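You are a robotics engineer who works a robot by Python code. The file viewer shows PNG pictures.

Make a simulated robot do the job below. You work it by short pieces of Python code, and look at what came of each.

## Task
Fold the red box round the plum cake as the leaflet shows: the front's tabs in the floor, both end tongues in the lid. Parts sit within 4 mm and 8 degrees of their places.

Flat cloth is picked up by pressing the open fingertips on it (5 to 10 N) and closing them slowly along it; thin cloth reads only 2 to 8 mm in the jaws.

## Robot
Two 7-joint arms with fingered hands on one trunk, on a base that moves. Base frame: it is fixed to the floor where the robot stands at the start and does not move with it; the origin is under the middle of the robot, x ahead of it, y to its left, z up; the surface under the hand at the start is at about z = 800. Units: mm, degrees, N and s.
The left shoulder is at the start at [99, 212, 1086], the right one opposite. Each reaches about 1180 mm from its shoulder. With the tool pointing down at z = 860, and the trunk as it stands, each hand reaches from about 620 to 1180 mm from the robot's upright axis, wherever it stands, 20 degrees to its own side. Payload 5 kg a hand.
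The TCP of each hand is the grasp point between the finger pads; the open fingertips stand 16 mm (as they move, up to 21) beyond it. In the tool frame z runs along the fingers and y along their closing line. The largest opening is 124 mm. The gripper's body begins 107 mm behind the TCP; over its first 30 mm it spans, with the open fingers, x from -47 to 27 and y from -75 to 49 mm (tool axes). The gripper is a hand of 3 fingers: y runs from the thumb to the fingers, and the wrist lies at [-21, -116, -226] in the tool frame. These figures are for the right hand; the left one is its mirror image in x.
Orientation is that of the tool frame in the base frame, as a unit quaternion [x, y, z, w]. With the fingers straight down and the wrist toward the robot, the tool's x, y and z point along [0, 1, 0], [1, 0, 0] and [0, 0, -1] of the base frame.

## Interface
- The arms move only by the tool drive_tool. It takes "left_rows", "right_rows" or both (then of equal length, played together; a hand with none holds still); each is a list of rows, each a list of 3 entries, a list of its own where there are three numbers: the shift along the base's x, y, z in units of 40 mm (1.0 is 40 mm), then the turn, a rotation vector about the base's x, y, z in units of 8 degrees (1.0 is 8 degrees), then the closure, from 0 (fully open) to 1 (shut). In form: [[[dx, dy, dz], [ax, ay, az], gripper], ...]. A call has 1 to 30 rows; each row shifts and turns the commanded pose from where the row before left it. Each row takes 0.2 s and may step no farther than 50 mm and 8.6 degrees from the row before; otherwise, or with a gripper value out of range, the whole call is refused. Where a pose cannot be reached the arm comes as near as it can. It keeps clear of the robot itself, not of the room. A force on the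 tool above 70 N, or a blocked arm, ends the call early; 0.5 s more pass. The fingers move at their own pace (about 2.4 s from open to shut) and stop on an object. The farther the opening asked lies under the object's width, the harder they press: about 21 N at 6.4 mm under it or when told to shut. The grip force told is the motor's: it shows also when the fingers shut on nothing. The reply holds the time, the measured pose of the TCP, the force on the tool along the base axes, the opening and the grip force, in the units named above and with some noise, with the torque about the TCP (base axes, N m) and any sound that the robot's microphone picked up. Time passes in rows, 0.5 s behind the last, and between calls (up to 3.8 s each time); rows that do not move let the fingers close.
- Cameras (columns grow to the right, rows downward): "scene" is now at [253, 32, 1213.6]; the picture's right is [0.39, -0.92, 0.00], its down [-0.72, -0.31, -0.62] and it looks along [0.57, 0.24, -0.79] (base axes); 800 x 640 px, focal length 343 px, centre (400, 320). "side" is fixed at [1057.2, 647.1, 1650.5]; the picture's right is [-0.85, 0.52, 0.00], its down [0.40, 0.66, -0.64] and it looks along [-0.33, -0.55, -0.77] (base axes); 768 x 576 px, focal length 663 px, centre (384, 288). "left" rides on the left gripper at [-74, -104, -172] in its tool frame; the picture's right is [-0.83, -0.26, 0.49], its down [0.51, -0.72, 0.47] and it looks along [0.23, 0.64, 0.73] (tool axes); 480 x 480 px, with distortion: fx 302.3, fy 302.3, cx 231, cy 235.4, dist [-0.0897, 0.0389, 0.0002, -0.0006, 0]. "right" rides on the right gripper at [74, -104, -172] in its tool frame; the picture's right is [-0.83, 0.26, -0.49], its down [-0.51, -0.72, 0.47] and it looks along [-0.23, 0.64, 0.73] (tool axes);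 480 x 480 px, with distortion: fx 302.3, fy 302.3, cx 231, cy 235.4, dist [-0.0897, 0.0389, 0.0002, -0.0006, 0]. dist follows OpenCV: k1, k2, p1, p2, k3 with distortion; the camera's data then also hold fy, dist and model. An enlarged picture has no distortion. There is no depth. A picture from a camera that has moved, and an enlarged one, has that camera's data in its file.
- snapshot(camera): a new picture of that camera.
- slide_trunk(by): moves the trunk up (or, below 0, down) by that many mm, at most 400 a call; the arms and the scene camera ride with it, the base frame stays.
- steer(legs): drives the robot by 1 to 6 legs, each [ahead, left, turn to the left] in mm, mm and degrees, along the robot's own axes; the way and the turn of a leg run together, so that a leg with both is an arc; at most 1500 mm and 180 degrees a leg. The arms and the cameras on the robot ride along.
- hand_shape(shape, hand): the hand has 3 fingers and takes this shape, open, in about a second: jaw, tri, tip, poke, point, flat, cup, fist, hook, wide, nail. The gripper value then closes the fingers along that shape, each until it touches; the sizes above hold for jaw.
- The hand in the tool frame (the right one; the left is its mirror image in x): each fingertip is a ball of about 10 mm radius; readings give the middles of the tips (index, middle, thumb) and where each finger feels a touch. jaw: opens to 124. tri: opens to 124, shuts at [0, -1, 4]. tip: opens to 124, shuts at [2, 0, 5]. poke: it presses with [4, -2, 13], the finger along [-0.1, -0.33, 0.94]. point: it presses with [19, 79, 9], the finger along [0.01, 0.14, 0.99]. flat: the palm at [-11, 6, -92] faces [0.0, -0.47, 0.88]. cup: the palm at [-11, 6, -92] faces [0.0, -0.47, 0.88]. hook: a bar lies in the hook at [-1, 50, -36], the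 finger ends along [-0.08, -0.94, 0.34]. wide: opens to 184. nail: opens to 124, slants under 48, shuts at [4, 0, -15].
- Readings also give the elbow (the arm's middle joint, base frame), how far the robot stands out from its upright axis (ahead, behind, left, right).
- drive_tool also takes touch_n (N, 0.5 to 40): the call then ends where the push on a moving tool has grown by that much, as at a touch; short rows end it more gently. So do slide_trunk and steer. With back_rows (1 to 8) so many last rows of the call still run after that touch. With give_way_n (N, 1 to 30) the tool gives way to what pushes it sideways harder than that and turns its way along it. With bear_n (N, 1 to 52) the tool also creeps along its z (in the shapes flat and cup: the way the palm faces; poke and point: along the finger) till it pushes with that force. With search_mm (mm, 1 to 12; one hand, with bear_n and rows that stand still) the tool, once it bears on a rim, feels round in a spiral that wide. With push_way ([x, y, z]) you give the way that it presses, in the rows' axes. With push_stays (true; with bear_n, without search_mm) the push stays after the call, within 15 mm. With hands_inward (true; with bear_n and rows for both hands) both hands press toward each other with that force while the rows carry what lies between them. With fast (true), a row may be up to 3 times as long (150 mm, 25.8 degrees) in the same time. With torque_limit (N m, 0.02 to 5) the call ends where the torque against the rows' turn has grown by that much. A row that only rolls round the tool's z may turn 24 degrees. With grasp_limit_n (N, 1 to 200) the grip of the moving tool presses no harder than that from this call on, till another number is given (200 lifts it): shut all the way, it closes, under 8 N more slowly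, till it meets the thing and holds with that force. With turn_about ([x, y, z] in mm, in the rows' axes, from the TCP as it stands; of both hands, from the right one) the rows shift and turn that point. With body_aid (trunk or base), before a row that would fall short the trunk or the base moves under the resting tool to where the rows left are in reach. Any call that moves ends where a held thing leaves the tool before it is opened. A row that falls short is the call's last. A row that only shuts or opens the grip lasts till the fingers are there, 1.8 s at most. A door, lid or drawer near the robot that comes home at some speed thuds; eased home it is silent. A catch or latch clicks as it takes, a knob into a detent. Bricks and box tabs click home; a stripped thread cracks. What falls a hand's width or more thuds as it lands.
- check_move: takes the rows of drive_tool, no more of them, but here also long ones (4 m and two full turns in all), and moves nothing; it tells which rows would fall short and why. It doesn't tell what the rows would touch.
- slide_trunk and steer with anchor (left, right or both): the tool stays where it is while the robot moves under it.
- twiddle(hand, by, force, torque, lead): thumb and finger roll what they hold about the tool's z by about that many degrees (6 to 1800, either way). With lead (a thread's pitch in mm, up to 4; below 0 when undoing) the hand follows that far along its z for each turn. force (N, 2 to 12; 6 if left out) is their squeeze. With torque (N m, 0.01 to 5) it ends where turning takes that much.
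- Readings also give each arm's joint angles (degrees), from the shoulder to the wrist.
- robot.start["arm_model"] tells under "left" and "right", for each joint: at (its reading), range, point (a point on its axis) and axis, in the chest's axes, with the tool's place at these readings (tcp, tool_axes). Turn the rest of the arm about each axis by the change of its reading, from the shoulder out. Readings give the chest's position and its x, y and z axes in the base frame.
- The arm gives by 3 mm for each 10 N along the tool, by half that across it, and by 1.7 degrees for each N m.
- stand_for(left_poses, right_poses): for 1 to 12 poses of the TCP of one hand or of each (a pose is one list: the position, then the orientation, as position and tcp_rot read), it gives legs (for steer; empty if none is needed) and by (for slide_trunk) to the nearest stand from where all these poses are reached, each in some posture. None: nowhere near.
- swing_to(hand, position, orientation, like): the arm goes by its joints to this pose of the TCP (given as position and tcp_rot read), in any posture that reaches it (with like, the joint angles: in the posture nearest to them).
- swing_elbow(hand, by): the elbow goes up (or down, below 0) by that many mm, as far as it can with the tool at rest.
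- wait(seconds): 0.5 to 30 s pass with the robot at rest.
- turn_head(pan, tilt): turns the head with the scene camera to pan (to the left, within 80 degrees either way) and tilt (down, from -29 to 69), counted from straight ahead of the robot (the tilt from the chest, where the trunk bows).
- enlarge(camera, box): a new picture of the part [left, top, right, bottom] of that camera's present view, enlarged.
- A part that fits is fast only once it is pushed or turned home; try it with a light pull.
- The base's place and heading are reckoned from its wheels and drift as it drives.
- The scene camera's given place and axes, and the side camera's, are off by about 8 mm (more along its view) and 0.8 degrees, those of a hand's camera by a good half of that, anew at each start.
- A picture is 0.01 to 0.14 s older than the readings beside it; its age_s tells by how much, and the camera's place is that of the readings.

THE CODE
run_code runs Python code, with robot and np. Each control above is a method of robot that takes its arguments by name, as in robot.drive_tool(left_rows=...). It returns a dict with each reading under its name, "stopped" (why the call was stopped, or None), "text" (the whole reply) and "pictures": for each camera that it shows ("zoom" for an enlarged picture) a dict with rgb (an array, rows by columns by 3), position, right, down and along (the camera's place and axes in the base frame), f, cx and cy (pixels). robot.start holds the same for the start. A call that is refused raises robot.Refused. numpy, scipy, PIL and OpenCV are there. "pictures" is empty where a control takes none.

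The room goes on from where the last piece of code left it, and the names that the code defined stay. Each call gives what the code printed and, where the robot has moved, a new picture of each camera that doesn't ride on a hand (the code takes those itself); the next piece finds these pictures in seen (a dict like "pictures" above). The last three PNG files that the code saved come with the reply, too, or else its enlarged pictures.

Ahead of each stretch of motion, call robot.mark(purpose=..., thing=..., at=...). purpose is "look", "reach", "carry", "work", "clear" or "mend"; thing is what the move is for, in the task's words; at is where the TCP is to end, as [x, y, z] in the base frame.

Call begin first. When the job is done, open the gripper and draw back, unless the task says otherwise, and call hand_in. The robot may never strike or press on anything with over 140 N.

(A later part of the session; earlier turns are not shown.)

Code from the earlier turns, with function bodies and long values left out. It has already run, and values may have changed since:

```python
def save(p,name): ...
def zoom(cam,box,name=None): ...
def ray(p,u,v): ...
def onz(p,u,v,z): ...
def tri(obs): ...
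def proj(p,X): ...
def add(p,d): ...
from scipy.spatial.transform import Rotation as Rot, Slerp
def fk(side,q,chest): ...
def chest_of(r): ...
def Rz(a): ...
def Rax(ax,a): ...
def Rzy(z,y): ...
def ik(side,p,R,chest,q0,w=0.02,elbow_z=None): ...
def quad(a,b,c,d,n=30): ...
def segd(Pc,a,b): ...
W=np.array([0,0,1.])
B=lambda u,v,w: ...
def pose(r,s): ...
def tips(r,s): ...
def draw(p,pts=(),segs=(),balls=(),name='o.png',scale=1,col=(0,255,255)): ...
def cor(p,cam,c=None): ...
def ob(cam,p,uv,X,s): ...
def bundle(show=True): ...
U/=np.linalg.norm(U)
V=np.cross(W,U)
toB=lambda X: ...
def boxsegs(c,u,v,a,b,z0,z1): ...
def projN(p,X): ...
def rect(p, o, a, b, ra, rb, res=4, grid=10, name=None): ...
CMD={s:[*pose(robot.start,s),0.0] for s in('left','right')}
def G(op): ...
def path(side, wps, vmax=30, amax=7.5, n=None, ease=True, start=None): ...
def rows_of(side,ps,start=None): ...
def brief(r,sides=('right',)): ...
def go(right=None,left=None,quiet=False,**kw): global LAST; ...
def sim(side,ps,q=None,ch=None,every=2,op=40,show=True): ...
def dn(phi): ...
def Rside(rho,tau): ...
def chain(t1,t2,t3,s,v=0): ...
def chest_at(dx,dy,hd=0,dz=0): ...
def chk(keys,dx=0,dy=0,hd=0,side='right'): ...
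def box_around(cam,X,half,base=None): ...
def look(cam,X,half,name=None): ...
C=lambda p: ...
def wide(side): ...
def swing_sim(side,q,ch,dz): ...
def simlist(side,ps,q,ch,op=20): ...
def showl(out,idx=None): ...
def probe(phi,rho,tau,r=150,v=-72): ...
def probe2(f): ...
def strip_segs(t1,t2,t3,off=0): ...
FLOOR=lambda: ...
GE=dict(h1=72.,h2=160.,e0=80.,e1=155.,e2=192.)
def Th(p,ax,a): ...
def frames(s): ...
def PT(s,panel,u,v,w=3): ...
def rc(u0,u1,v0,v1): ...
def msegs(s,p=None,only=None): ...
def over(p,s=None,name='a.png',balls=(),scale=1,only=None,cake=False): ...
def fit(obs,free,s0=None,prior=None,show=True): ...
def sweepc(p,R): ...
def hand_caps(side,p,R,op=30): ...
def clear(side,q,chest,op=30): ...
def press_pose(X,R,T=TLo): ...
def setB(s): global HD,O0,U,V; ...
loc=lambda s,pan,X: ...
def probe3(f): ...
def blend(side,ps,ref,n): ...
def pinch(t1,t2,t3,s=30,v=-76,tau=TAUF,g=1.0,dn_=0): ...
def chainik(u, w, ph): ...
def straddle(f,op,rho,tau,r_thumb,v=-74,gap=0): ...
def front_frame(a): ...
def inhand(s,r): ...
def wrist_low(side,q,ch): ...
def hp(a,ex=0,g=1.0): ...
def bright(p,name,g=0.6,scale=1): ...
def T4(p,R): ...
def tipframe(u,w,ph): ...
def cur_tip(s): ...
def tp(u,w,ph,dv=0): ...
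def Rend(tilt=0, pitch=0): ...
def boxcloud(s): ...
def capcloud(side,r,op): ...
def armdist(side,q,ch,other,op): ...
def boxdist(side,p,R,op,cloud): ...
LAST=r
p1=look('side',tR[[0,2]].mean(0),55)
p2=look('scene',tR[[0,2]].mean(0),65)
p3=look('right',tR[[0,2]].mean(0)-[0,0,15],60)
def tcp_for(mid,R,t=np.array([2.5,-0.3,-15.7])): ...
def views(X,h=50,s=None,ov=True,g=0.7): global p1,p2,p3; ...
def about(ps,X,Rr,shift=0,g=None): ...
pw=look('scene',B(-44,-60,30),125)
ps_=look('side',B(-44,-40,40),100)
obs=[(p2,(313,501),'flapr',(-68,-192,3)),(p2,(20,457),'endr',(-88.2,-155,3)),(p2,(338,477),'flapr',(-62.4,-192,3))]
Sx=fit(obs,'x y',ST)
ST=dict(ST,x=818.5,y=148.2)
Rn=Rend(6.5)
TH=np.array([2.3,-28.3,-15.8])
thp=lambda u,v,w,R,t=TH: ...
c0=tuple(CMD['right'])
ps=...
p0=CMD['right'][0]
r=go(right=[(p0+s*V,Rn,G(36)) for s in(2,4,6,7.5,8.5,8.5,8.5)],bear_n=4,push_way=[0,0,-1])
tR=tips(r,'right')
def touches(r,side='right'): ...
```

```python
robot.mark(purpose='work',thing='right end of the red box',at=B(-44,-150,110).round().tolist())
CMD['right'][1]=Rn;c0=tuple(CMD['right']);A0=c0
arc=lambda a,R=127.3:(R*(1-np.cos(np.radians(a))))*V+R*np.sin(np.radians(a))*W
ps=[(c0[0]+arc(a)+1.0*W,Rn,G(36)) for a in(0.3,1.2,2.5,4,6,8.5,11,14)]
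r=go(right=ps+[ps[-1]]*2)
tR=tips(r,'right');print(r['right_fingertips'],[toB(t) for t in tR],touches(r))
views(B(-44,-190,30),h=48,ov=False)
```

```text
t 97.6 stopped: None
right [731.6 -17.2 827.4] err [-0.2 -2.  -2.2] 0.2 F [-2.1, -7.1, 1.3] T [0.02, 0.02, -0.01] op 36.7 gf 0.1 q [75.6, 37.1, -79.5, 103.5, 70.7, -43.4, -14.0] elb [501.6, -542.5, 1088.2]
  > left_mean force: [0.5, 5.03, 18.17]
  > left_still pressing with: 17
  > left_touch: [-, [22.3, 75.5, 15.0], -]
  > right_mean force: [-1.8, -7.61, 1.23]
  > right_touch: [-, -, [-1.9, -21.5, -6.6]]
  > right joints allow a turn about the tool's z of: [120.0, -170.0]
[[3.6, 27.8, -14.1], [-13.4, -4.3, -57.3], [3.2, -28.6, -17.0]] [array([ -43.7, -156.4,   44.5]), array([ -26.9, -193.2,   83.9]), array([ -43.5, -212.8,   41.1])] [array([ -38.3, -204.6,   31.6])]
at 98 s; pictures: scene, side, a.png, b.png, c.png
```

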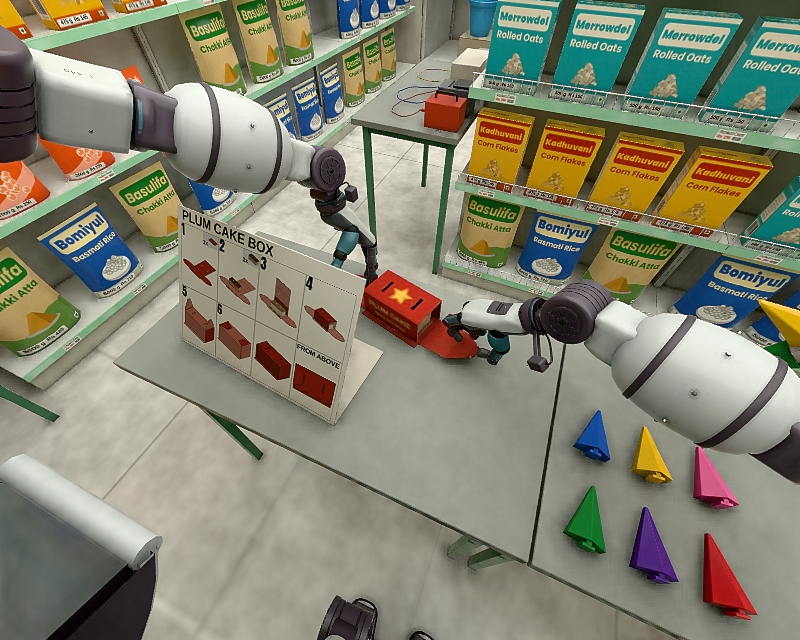

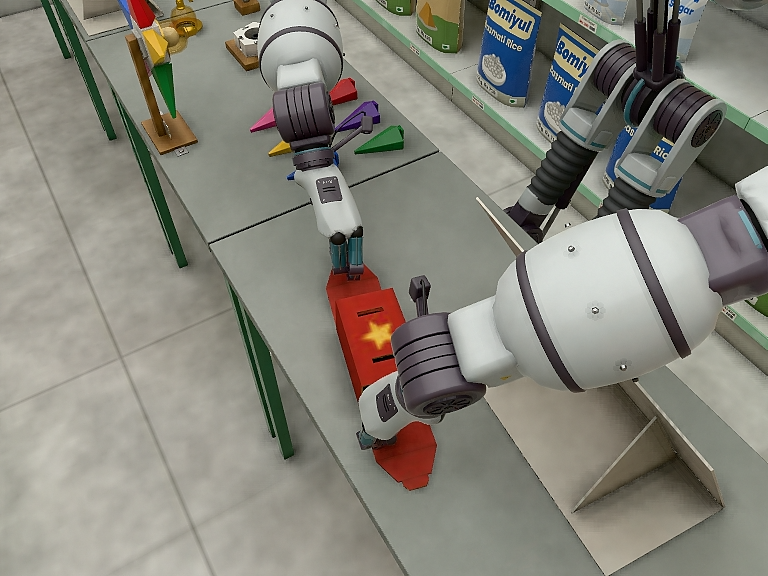

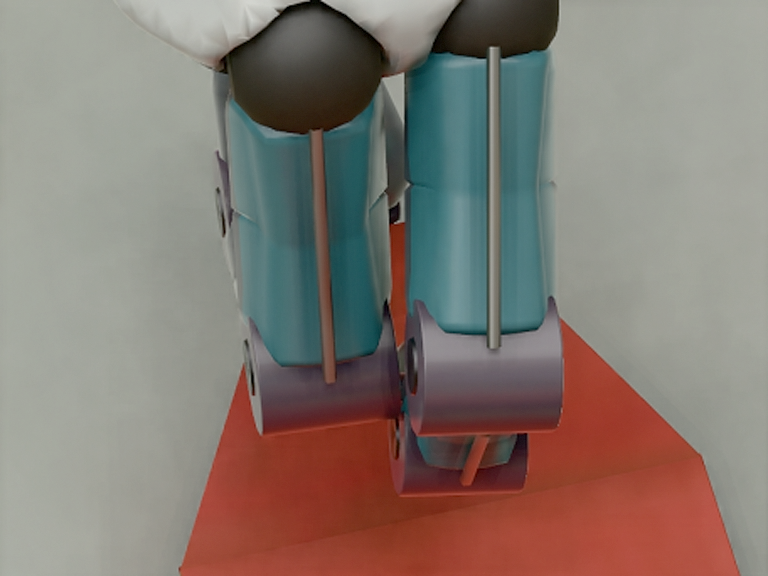

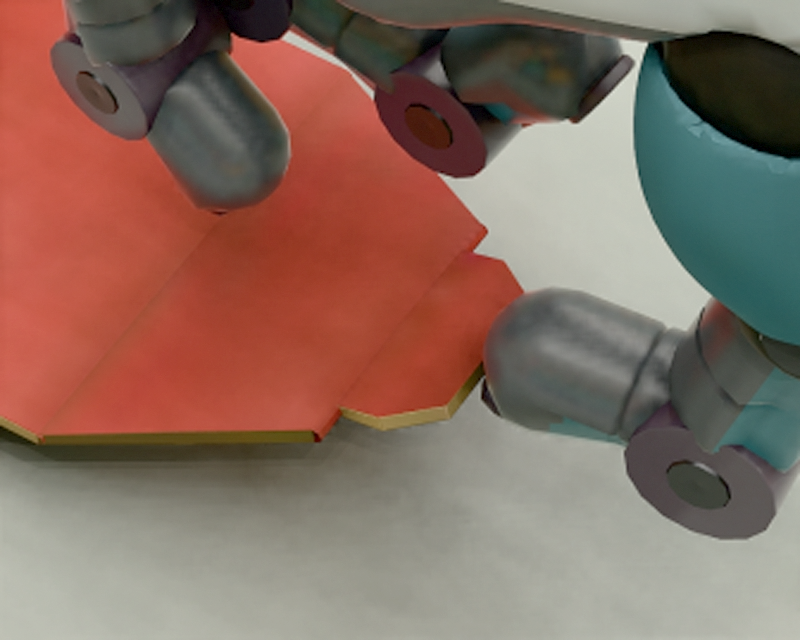

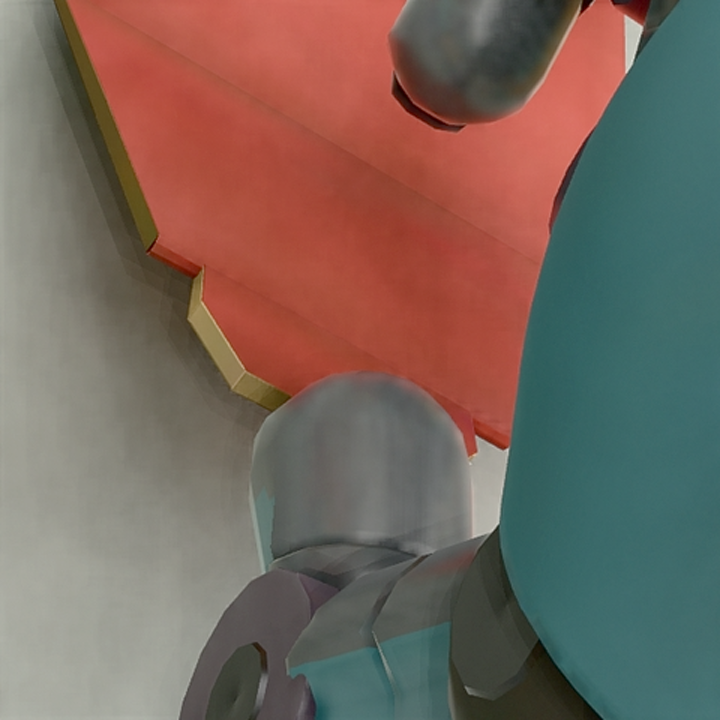

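```python
obs=[(p2,(44,434),'flapr',(-88.2,-155,3)),(p2,(312,430),'flapr',(-68,-192,3)),(p2,(341,407),'flapr',(-62.4,-192,3)),(p2,(382,416),'tonguer',(-62.4,-199,3)),(p2,(446,405),'tonguer',(-56.2,-207.3,3)),(p2,(484,227),'flapr',(-20.5,-192,3)),(p2,(502,259),'tonguer',(-26,-199,3)),(p2,(350,68),'flapr',(0,-155,3)),
(p1,(699,455),'flapr',(-88.2,-155,3)),(p1,(181,570),'flapr',(0,-155,3)),
(p3,(158/1.5,236/1.5),'flapr',(-68,-192,3)),(p3,(204/1.5,267/1.5),'flapr',(-62.4,-192,3)),(p3,(203/1.5,306/1.5),'tonguer',(-62.4,-199,3)),(p3,(247/1.5,372/1.5),'tonguer',(-56.2,-207.3,3))]
S8=fit(obs,'x y r1 r2 r3',dict(ST,r1=8,r2=10,r3=15));over(p2,S8,'a.png');over(p3,S8,'b.png',scale=1.5)
def chainpts(s,k='r'):
    m=-1 if k=='r' else 1
    return [loc(s,'floor',PT(s,p+k,-44,m*v,1.5))[1:] for p,v in(('end',155),('flap',192),('tongue',207.3))]
print(chainpts(S8))
```

```text
{'x': 818.5, 'y': 148.2, 'r1': 10.6, 'r2': 8.2, 'r3': 6.7} res [-10, 4, 5, 2, -4, 0, -7, 2, -1, 0, -2, -2, 0, -1, -6, 1, 6, -4, 1, -4, 10, 9, 9, 5, 8, 2, 11, 7]
[array([-153.7,   15.2]), array([-188.8,   27.1]), array([-202.6,   33.7])]
at 98 s; pictures: a.png, b.png
```

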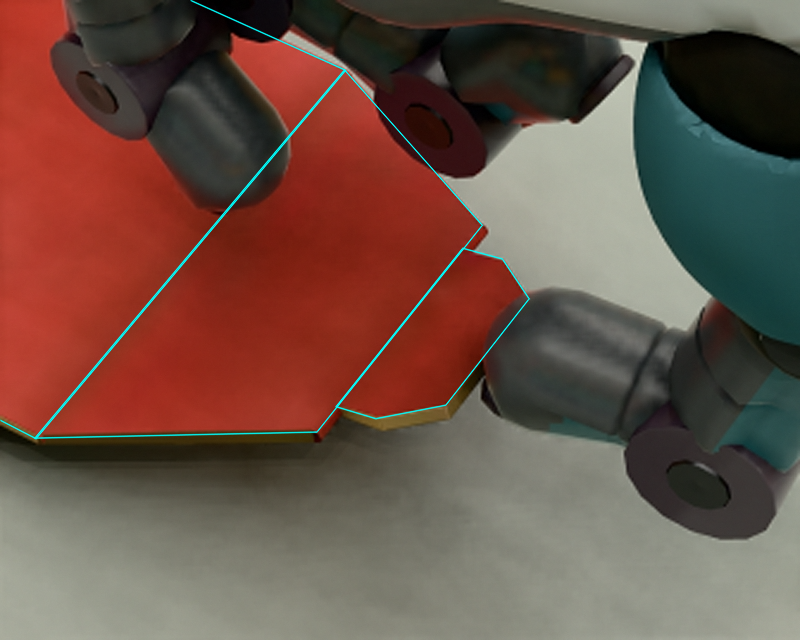

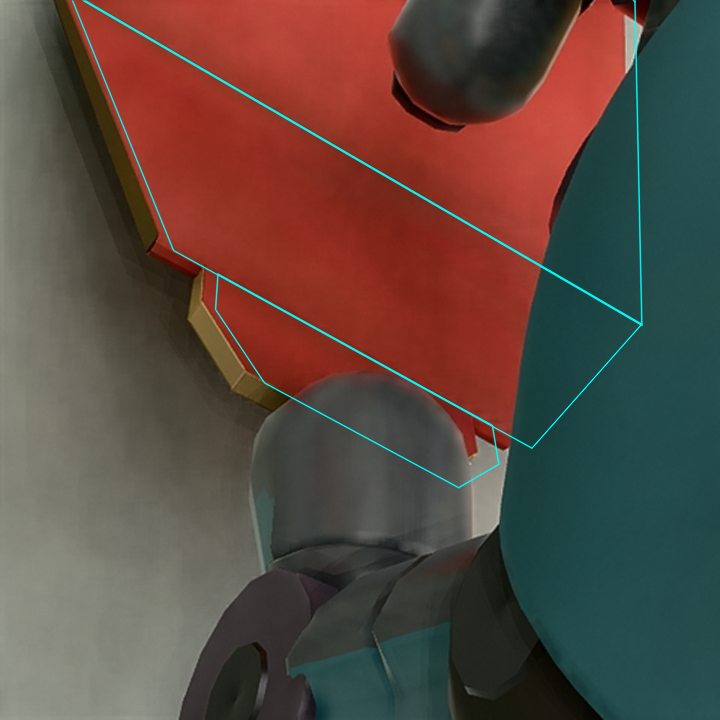

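```python
CMD['right'][1]=Rn;c0=tuple(CMD['right'])
NT=np.array([2.5,-21.3,-6.2])        # thumb nail edge in the tool
def pol(a,R,off=0,u=-44.2):          # point on the right end's arc; off>0 lies outside the panel
    a=np.radians(a);return B(u,-80-R*np.cos(a)-off*np.sin(a),1.3+R*np.sin(a)-off*np.cos(a))
ref=(pol(13.7,128.2)-Rn@NT,Rn);dlt=c0[0]-ref[0];print(dlt@U,dlt@V,dlt@W)
ps=[]
for a in(16,19,23,28,33,38,43,48,53,58,63,67,70):
    k=(a-14)/56;R=Rend(6.5+17*k);rad=np.interp(a,[14,30,45,70],[128.2,128,127,124.5])
    ps.append((pol(a,rad,np.interp(a,[14,45],[0,1.3]))-R@NT+dlt*max(0,1-k*2.5),R,G(np.interp(a,[14,70],[36,30]))))
o=simlist('right',ps,np.array(LAST['right_joint angles']),chest_of(LAST),op=30);showl(o,[0,6,12])
r=go(right=ps+[ps[-1]]*2)
tR=tips(r,'right');print(r['right_fingertips'],[toB(t) for t in tR],touches(r))
views(B(-44,-118,108),h=52,ov=False)
```

```text
1.2099268044367093 2.2386007670431116 1.6829240361637403
    0 e0.0 [ 76  37 -79 104  71 -43 -14] [ 500 -542 1090] (65, 'thumb1')
    6 e0.0 [ 76  38 -76 106  74 -39 -16] [ 499 -545 1092] (109, 'thumb1')
    12 e0.0 [ 75  34 -74 104  76 -33 -17] [ 507 -522 1080] (134, 'thumb1')
t 100.7 stopped: None
right [751.6  61.4 920.7] err [0.2 0.4 0. ] 0.3 F [1.2, 0.4, -0.2] T [0.01, 0.0, 0.0] op 31.2 gf 0.0 q [74.7, 34.4, -73.5, 104.7, 75.7, -33.4, -16.8] elb [510.2, -522.8, 1079.9]
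  > left_mean force: [0.6, 3.88, 16.83]
  > left_still pressing with: 17
  > left_touch: [-, [21.5, 74.8, 16.1], -]
  > right_mean force: [-0.44, 0.33, 0.04]
  > right joints allow a turn about the tool's z of: [140.0, -170.0]
[[4.2, 25.0, -13.9], [-13.4, -4.3, -57.3], [2.3, -24.7, -16.4]] [array([-45.9, -83.9, 143.3]), array([ -28.5, -128. ,  171.7]), array([ -44. , -130.6,  126. ])] None
at 101 s; pictures: scene, side, a.png, b.png, c.png
```

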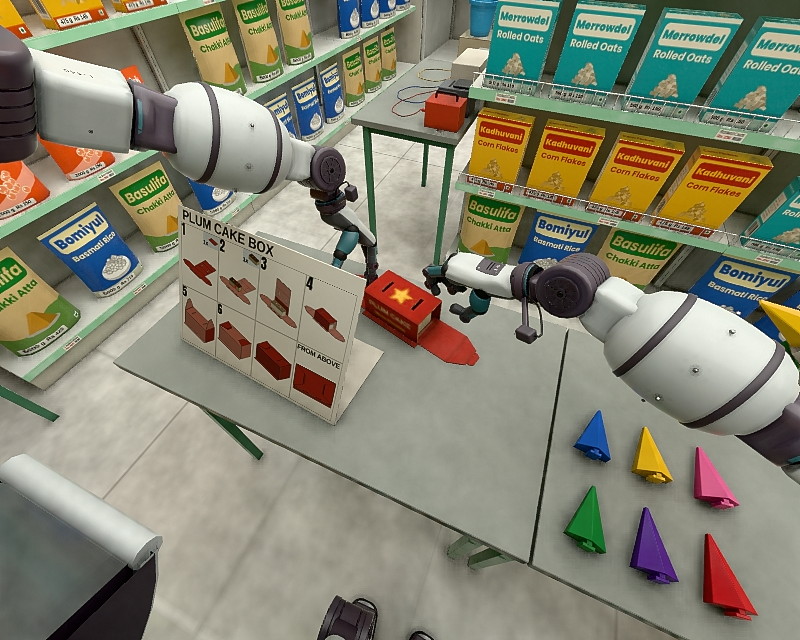

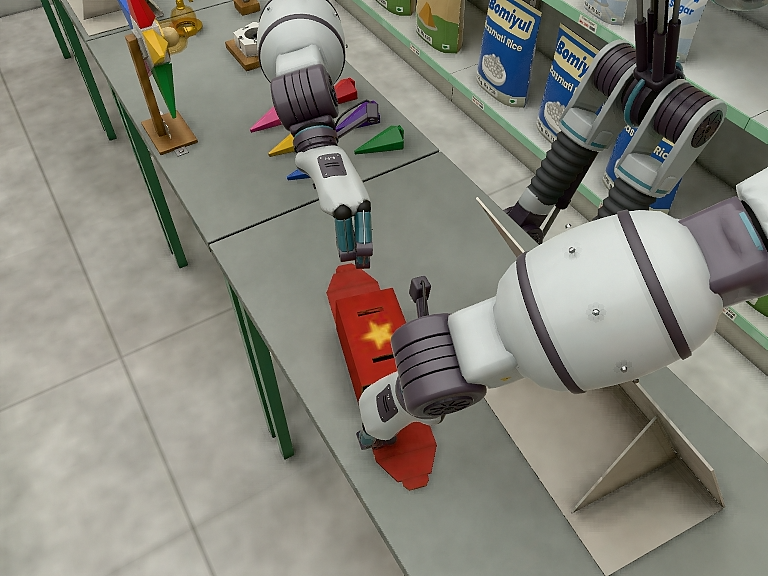

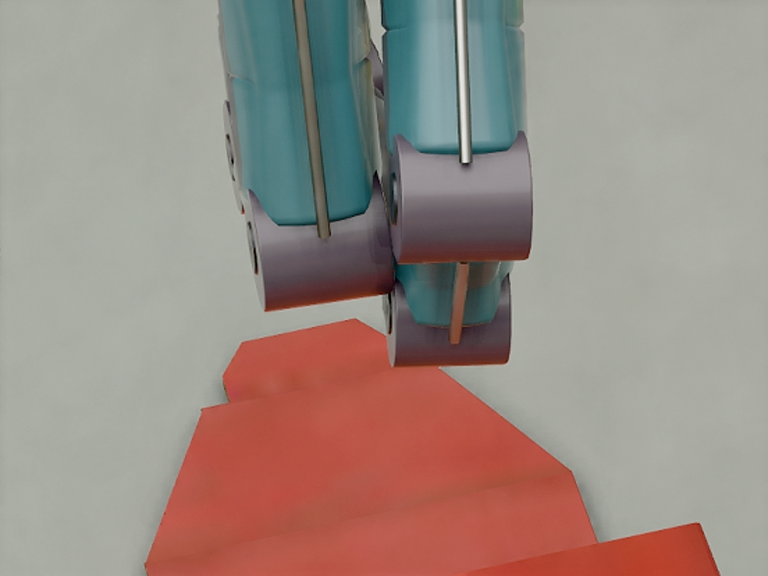

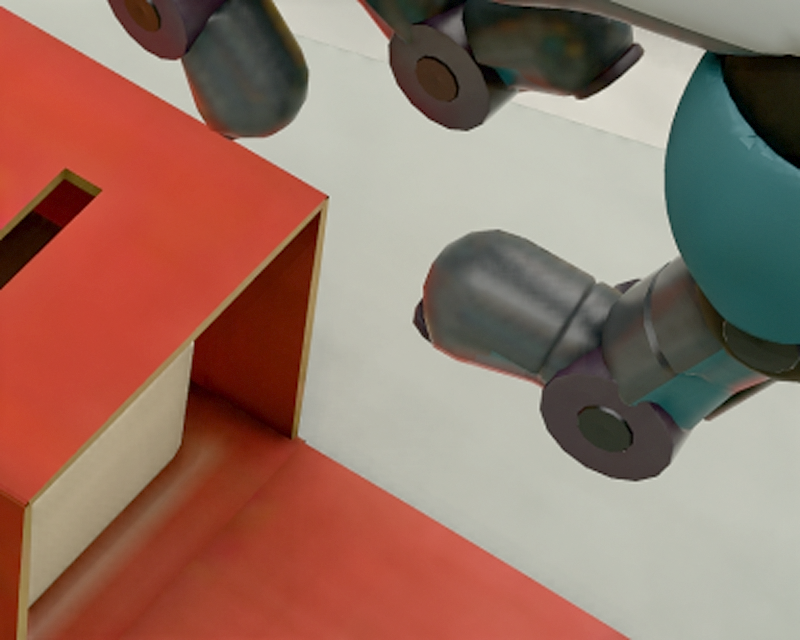

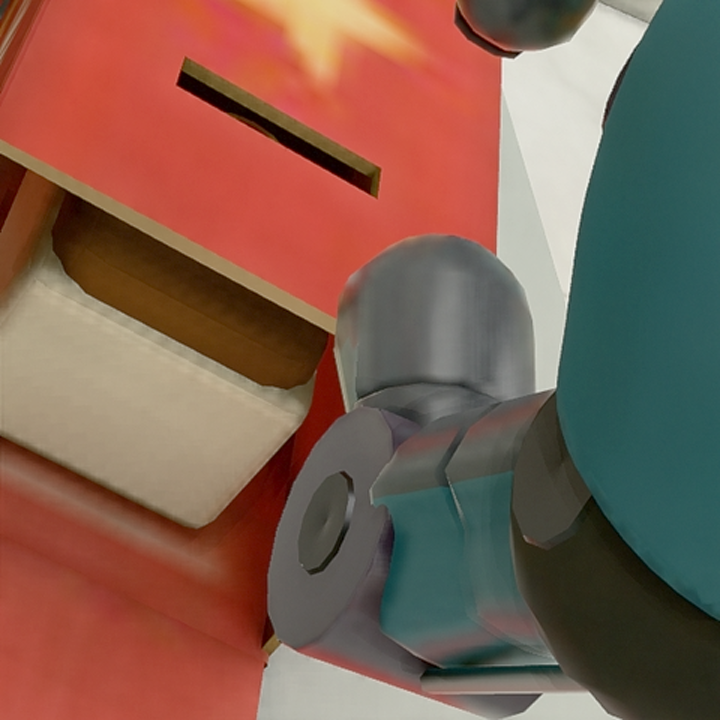

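```python
robot.mark(purpose='mend',thing='right end of the red box',at=thp(-44.2,-215,10.6,Rn).round().tolist())
ps=path('right',[(thp(-44.2,-195,75,Rend(14)),Rend(14),G(36)),(thp(-44.2,-219,28,Rn),Rn,G(36)),(thp(-44.2,-219.5,13,Rn),Rn,G(36))],vmax=22)
r=go(right=ps)
print([toB(t) for t in tips(r,'right')])
p2=look('scene',B(-44,-195,10),42)
over(p2,ST,'b.png',balls=tips(r,'right'))
p0=CMD['right'][0]
r=go(right=[(p0+s*V,Rn,G(36)) for s in(0,0,0,0,1.5,3.5,5.5,7,7,7)],bear_n=3,push_way=[0,0,-1])
tR=tips(r,'right');print(r['right_fingertips'],[toB(t) for t in tR],touches(r))
p2=look('scene',B(-44,-195,10),42)
over(p2,ST,'c.png',balls=tips(r,'right'));
```

```text
t 103.0 stopped: None
right [726.3 -20.4 801.9] err [-1.7  3.2  1.4] 0.2 F [0.4, 0.4, -0.2] T [0.0, -0.01, -0.01] op 35.1 gf 0.0 q [73.4, 37.2, -79.7, 102.5, 69.9, -41.7, -15.4] elb [491.9, -541.8, 1073.4]
  > left_still pressing with: 17
  > left_touch: [-, [21.0, 73.8, 14.8], -]
  > right joints allow a turn about the tool's z of: [120.0, -170.0]
[array([ -48.4, -161.7,   18.2]), array([ -31.1, -197.8,   58.4]), array([ -47.7, -217.6,   14.2])]
t 105.5 stopped: None
right [726.1 -16.7 797.5] err [-3.8  0.1 -3. ] 0.4 F [-3.3, -9.9, 4.1] T [-0.1, 0.01, -0.05] op 36.4 gf 0.1 q [73.3, 36.5, -79.7, 102.0, 69.2, -42.0, -15.0] elb [495.3, -537.1, 1072.2]
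  > left_mean force: [0.52, 4.11, 17.28]
  > left_still pressing with: 17
  > left_touch: [-, [21.7, 74.5, 14.6], -]
  > right_mean force: [-3.27, -9.91, 4.32]
  > right_touch: [-, -, [-1.1, -26.8, -4.6]]
  > right joints allow a turn about the tool's z of: [120.0, -170.0]
[[4.1, 26.9, -13.3], [-13.4, -4.3, -57.3], [2.6, -30.8, -16.5]] [array([ -49.6, -158.1,   13.6]), array([ -32.1, -193.8,   54. ]), array([ -48.2, -215.8,   10.6])] [array([ -44.5, -210.6,   -0.8])]
at 105 s; pictures: scene, side, b.png, c.png
```

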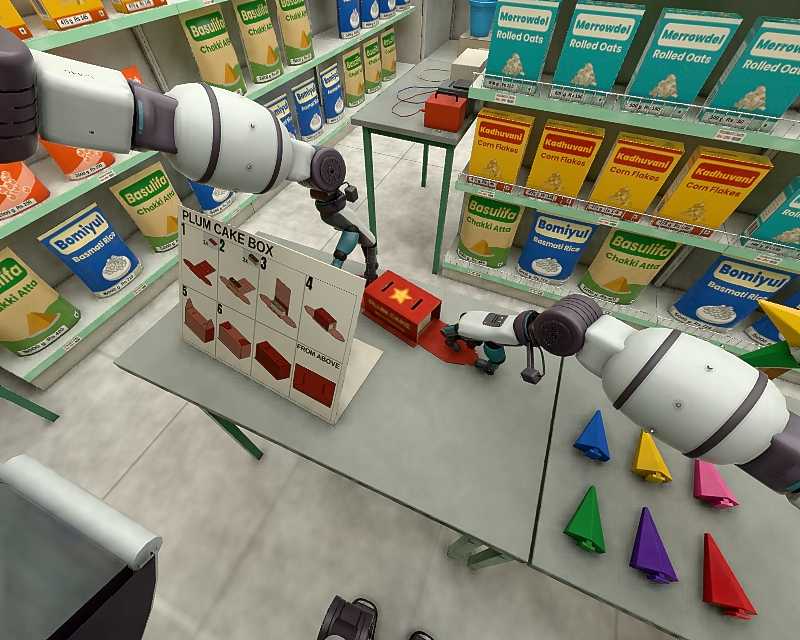

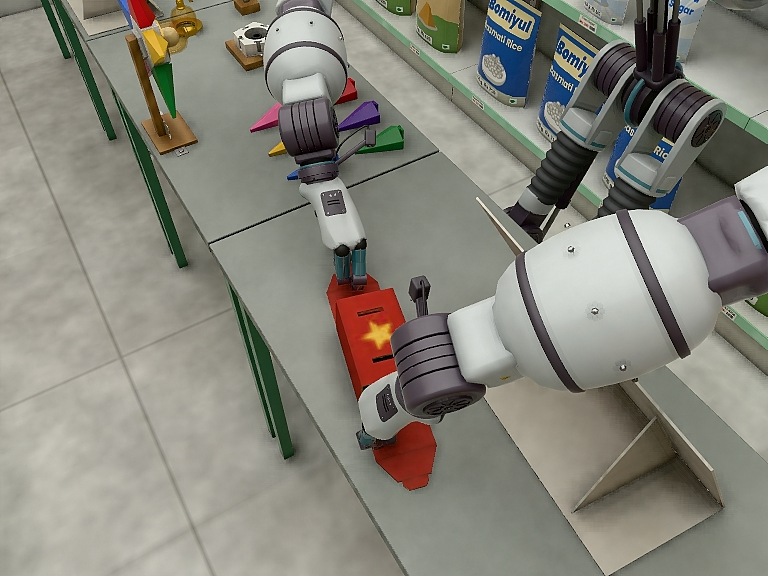

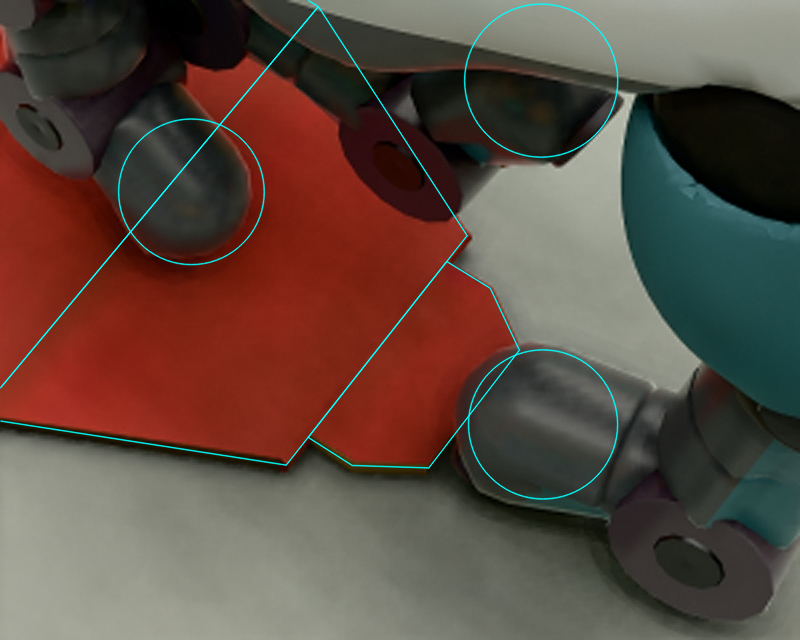

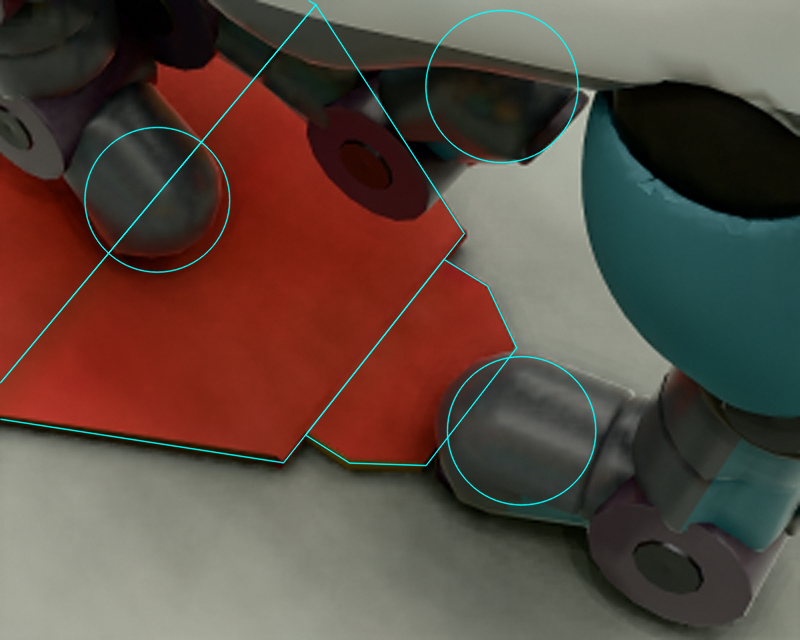

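```python
print(LAST['text'])
ps=robot.snapshot(camera='side')['pictures']['side'];pc=robot.snapshot(camera='scene')['pictures']['scene']
from PIL import Image
Image.fromarray(ps['rgb'].astype(np.uint8)).save('s1.png');Image.fromarray(pc['rgb'].astype(np.uint8)).save('s2.png')
p=look('side',B(-44,-60,30),170,'s3.png')
```

```text
time: 105.5
left_position: [774.1, 290.6, 862.3]
left_tcp_rot: [0.761, 0.564, -0.279, -0.158]
left_contact_force: [1.2, 4.8, 16.7]
left_mean force: [0.52, 4.11, 17.28]
left_still pressing with: 17
left_wrist_torque: [0.18, -0.97, 0.24]
left_opening: 123.7
left_gripper_force: 0.1
left_shape: jaw
left_fingertips: [[-8.5, 71.7, 3.5], [15.7, 71.1, 4.7], [-0.4, -72.1, 1.7]]
left_touch: [-, [21.7, 74.5, 14.6], -]
left_joint angles: [116.8, 53.2, -127.8, 84.5, 114.8, -53.9, 6.1]
left_elbow: [474.2, 510.2, 1323.1]
right_position: [726.1, -16.7, 797.5]
right_tcp_rot: [0.134, 0.99, 0.053, 0.006]
right_contact_force: [-3.3, -9.9, 4.1]
right_mean force: [-3.27, -9.91, 4.32]
right_wrist_torque: [-0.1, 0.01, -0.05]
right_opening: 36.4
right_gripper_force: 0.1
right_shape: nail
right_fingertips: [[4.1, 26.9, -13.3], [-13.4, -4.3, -57.3], [2.6, -30.8, -16.5]]
right_touch: [-, -, [-1.1, -26.8, -4.6]]
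right_joint angles: [73.3, 36.5, -79.7, 102.0, 69.2, -42.0, -15.0]
right_elbow: [495.3, -537.1, 1072.2]
right joints allow a turn about the tool's z of: [120.0, -170.0]
trunk travel left (down, up): [-497.0, 66.0]
robot x, y, heading: [117.2, -66.3, 0.0]
stands out: [774.0, 260.0, 667.0, 553.0]
chest position: [143.2, -69.3, 1316.0]
chest axes: [[0.9404, 0.001, -0.34], [-0.0006, 1.0, 0.0012], [0.34, -0.0009, 0.9404]]
head pan, tilt: [23.0, 51.9]
at 105 s; pictures: s1.png, s2.png, s3.png
```

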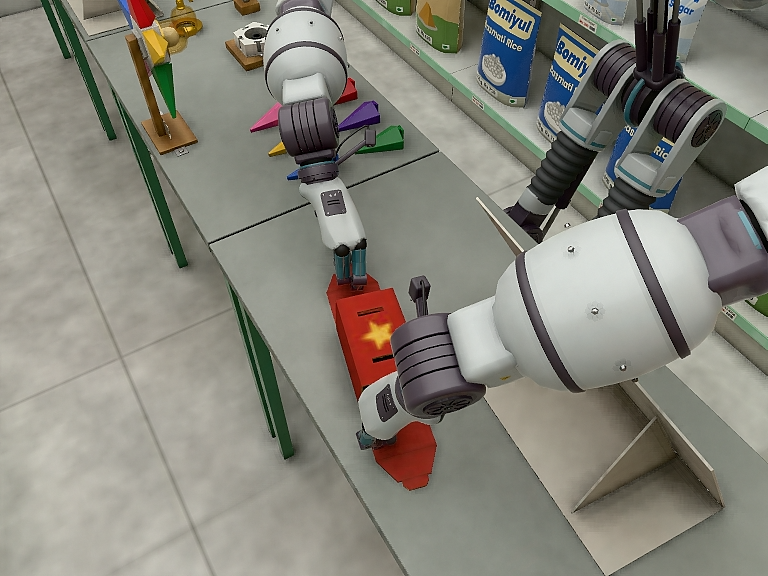

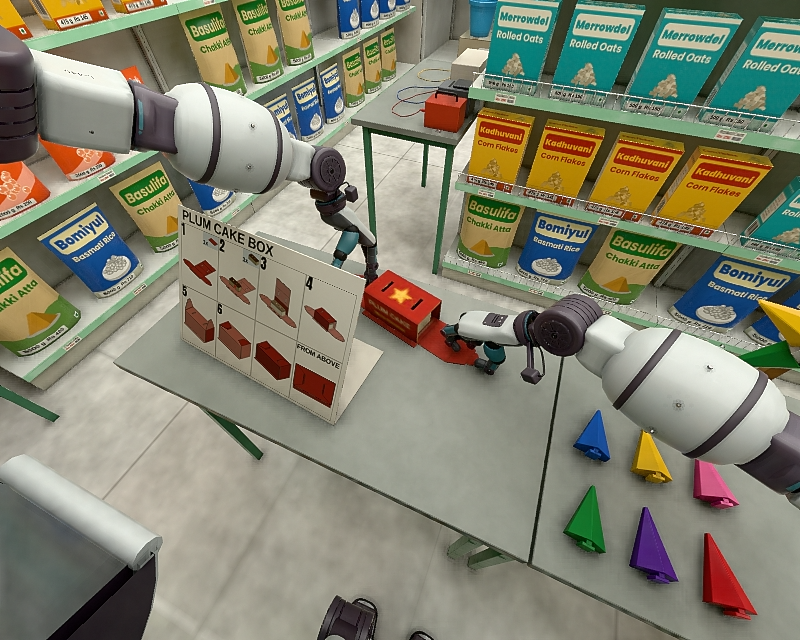

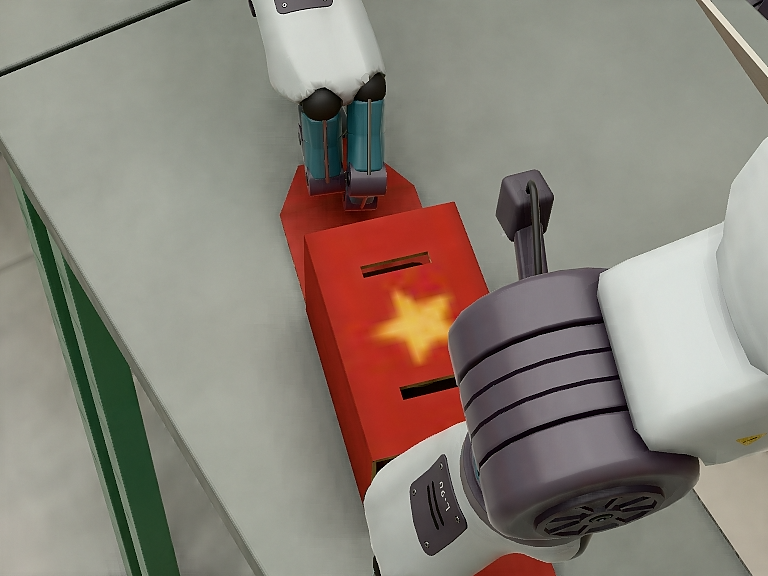

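```python
p=zoom('scene',[175,275,355,420],'s1.png')
p=zoom('scene',[175,200,370,330],'s2.png')
p=look('scene',B(-44,-170,10),70,'s3.png')
```

```text
at 105 s; pictures: s1.png, s2.png, s3.png
```

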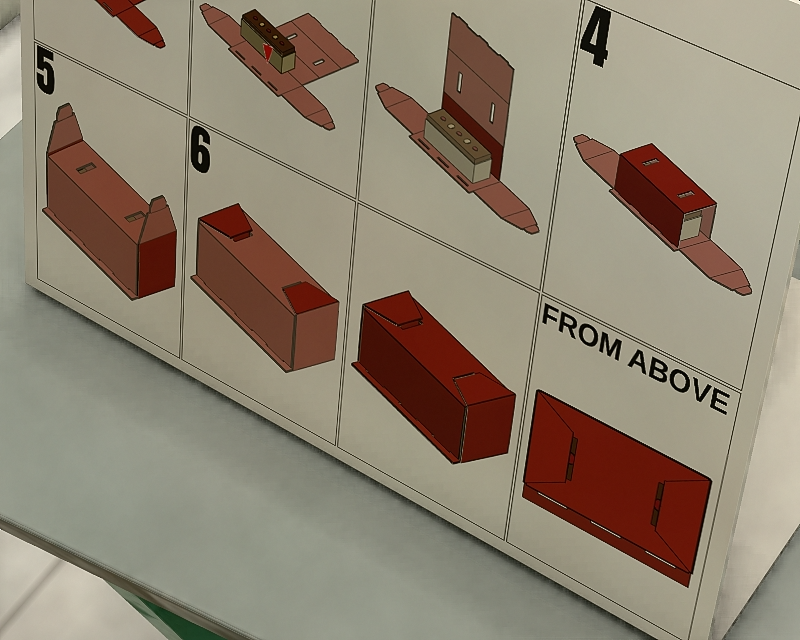

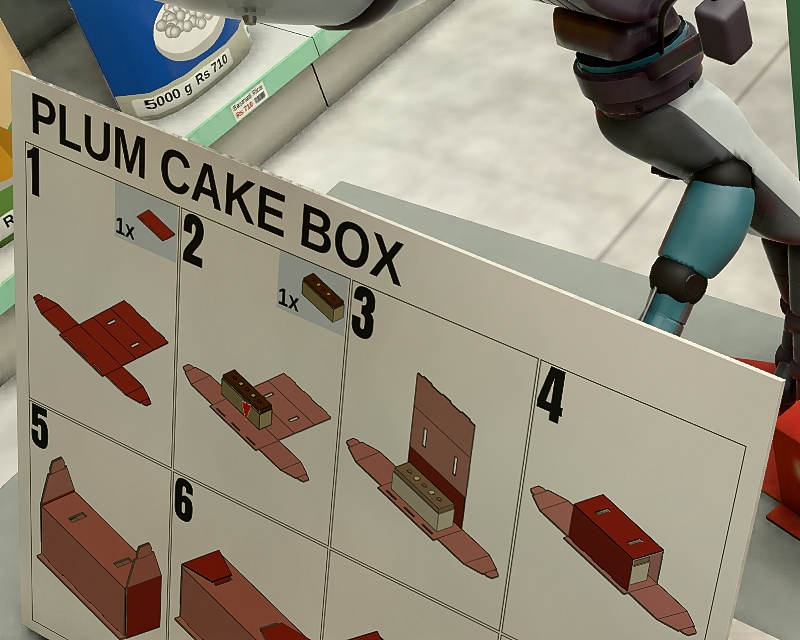

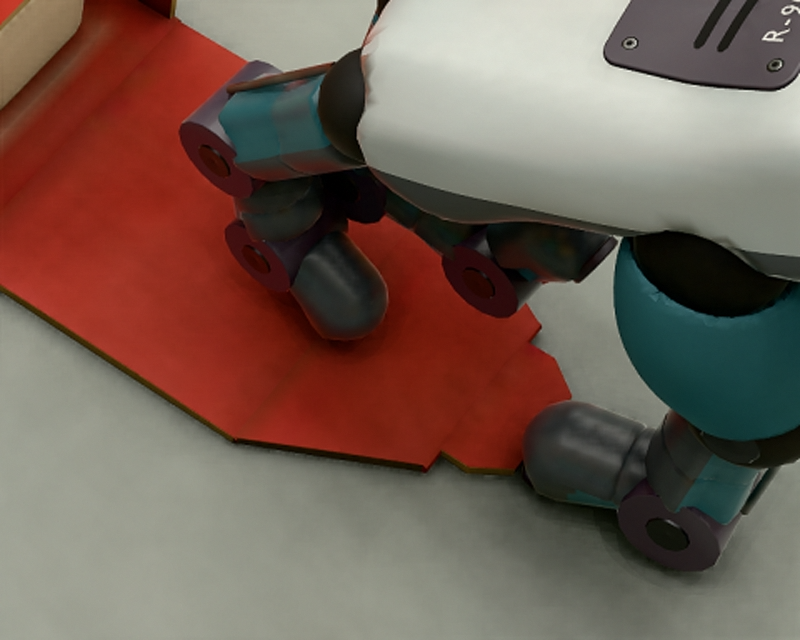

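```python
print(NT,TH,U,V)
pm,Rm=pose(LAST,'right')
print('Rn err',np.degrees(Rot.from_matrix(Rm@Rn.T).as_rotvec()))
print('nail (unloaded) at',toB(pm+Rm@NT),'with Rn',toB(pm+Rn@NT))
p3=look('right',B(-46,-200,5),40);bright(p3,'c.png',0.7,1.5)
```

```text
[  2.5 -21.3  -6.2] [  2.3 -28.3 -15.8] [ 1.  -0.3 -0. ] [0.3 1.  0. ]
Rn err [-0.3  0.2 -0.1]
nail (unloaded) at [ -48.1 -205.3    1.4] with Rn [ -48.1 -205.3    1.2]
at 105 s; pictures: c.png
```

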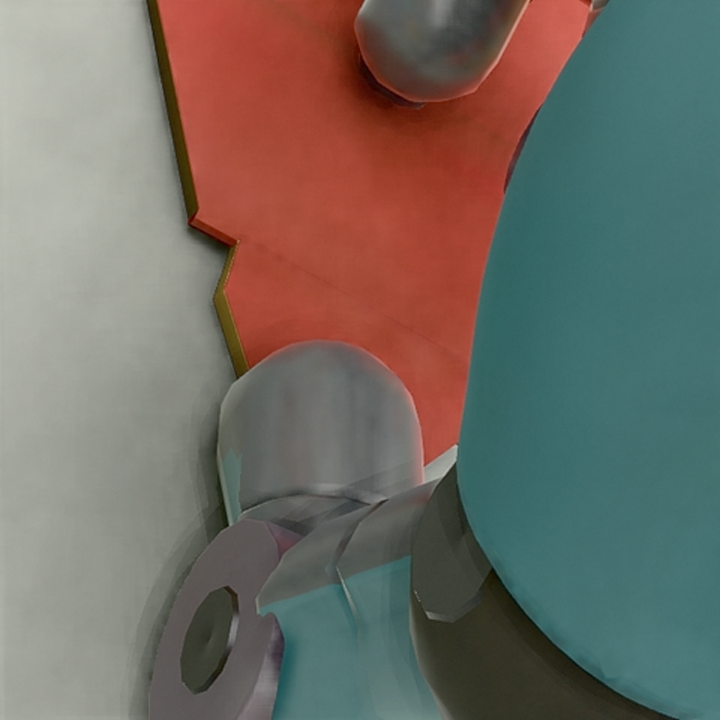

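```python
CMD['right'][0]=pm+1.56*V-1.3*W;CMD['right'][1]=Rn
def nailpose(a,Rr,tilt,u=-48.1,g=G(36)):
    R=Rend(tilt);return (pol(a,Rr,0,u)-R@NT,R,g)
ps=[nailpose(a,Rr,t) for a,Rr,t in [(0.3,124.4,6.5),(1.2,124.7,6.5),(2.5,124.8,6.5),(4,124.8,6.5),(6,124.8,6.5),(8.5,124.7,7),(11,124.5,8),(14,124.3,9),(17,124,10),(20,123.7,11),(23,123.4,12),(26,123.1,13),(28.5,122.9,14),(30,122.8,14.5)]]
robot.mark(purpose='work',thing="red box's right end",at=ps[-1][0].tolist())
r=go(right=ps+[ps[-1]]*2)
print([toB(t) for t in tips(r,'right')],touches(r))
F=np.array(r['right_mean force']);print('F box',F@U,F@V,F@W)
views(B(-44,-165,40),65,ov=False)
```

```text
t 108.8 stopped: None
right [731.    3.4 862.6] err [-0.2  1.5  0.6] 0.4 F [0.6, -0.7, -0.5] T [0.01, -0.02, -0.01] op 35.3 gf 0.1 q [73.5, 38.0, -75.6, 105.8, 73.5, -38.9, -16.5] elb [489.4, -546.0, 1078.9]
  > left_mean force: [0.33, 3.89, 18.3]
  > left_still pressing with: 17
  > left_touch: [-, [20.4, 75.6, 15.8], -]
  > right_mean force: [-0.28, -0.06, 0.11]
  > right joints allow a turn about the tool's z of: [150.0, -180.0]
[array([ -50.2, -139.9,   82.1]), array([ -32.6, -180.9,  117.1]), array([ -48.8, -194.4,   72.4])] None
F box -0.25421879151135035 -0.1318059408467943 0.11
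at 109 s; pictures: scene, side, a.png, b.png, c.png
```

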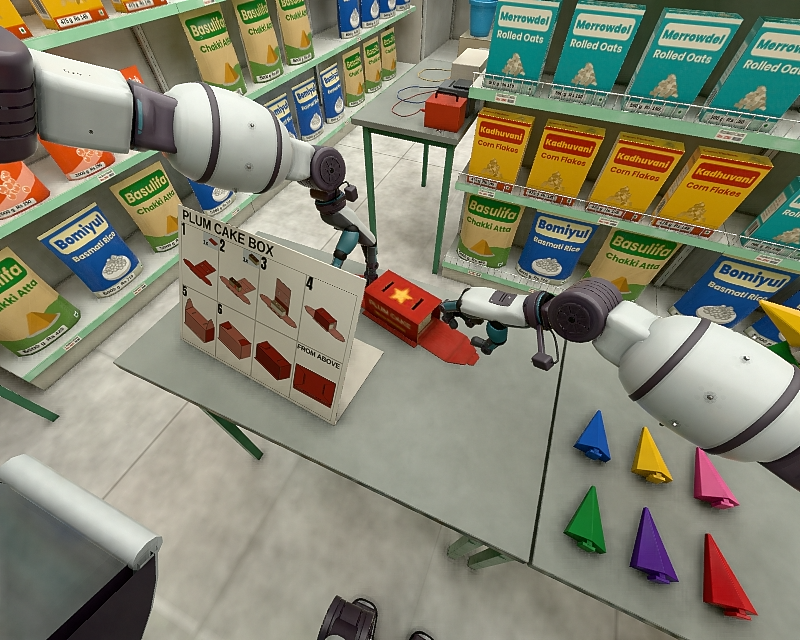

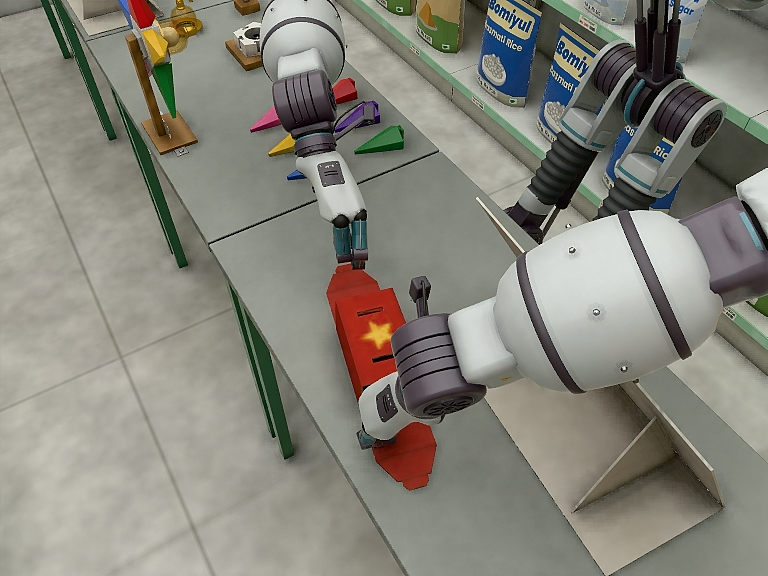

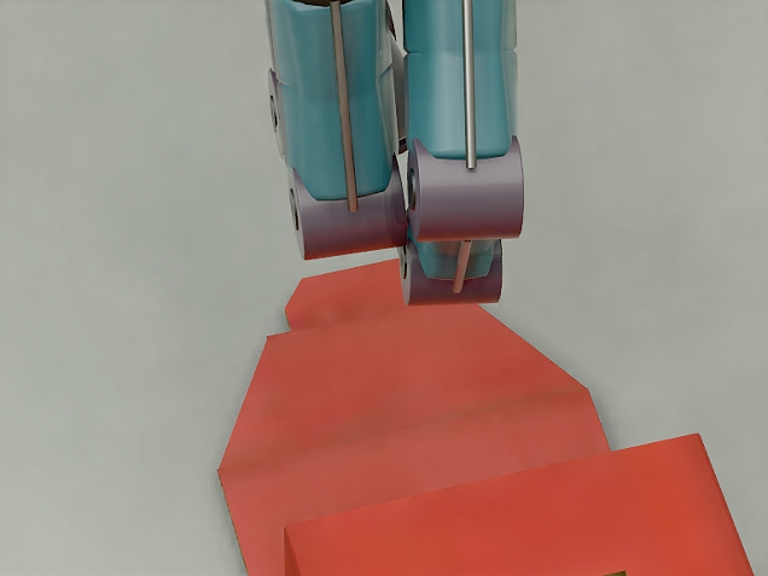

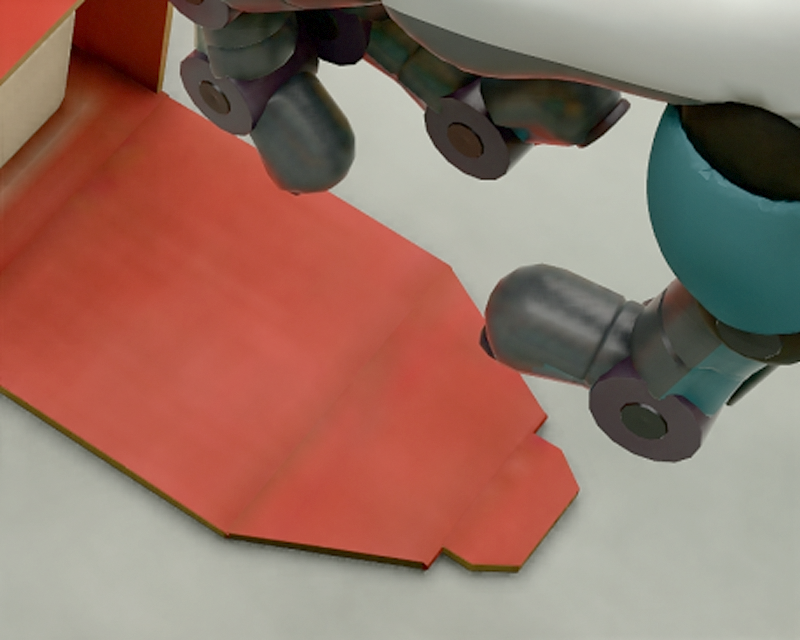

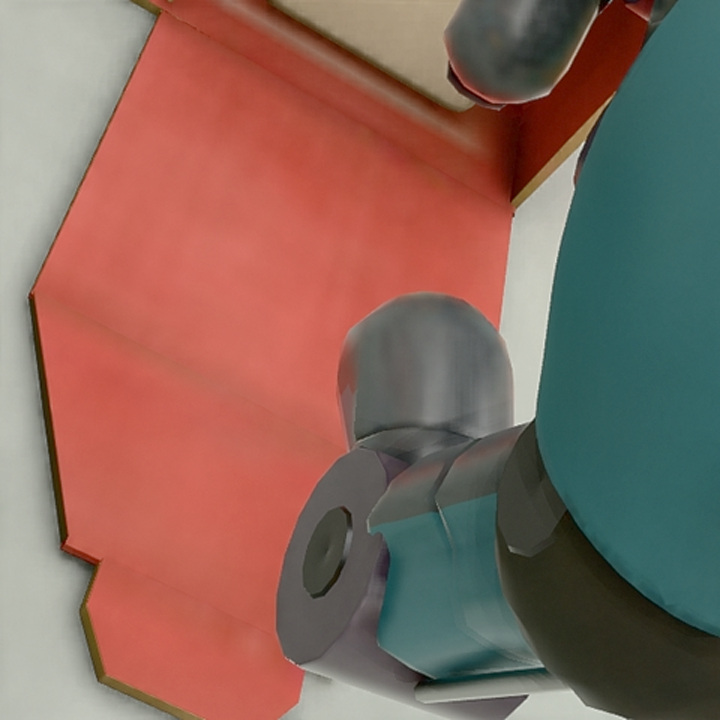

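```python
print(GE)
import inspect
for p,n in((p1,'a'),(p2,'b'),(p3,'c')):
    q=dict(p);q['rgb']=255*(p['rgb']/255.)**0.7
    over(q,ST,n+'.png',scale=1.5 if p is p3 else 1)
```

```text
{'h1': 72.0, 'h2': 160.0, 'e0': 80.0, 'e1': 155.0, 'e2': 192.0}
at 109 s; pictures: a.png, b.png, c.png
```

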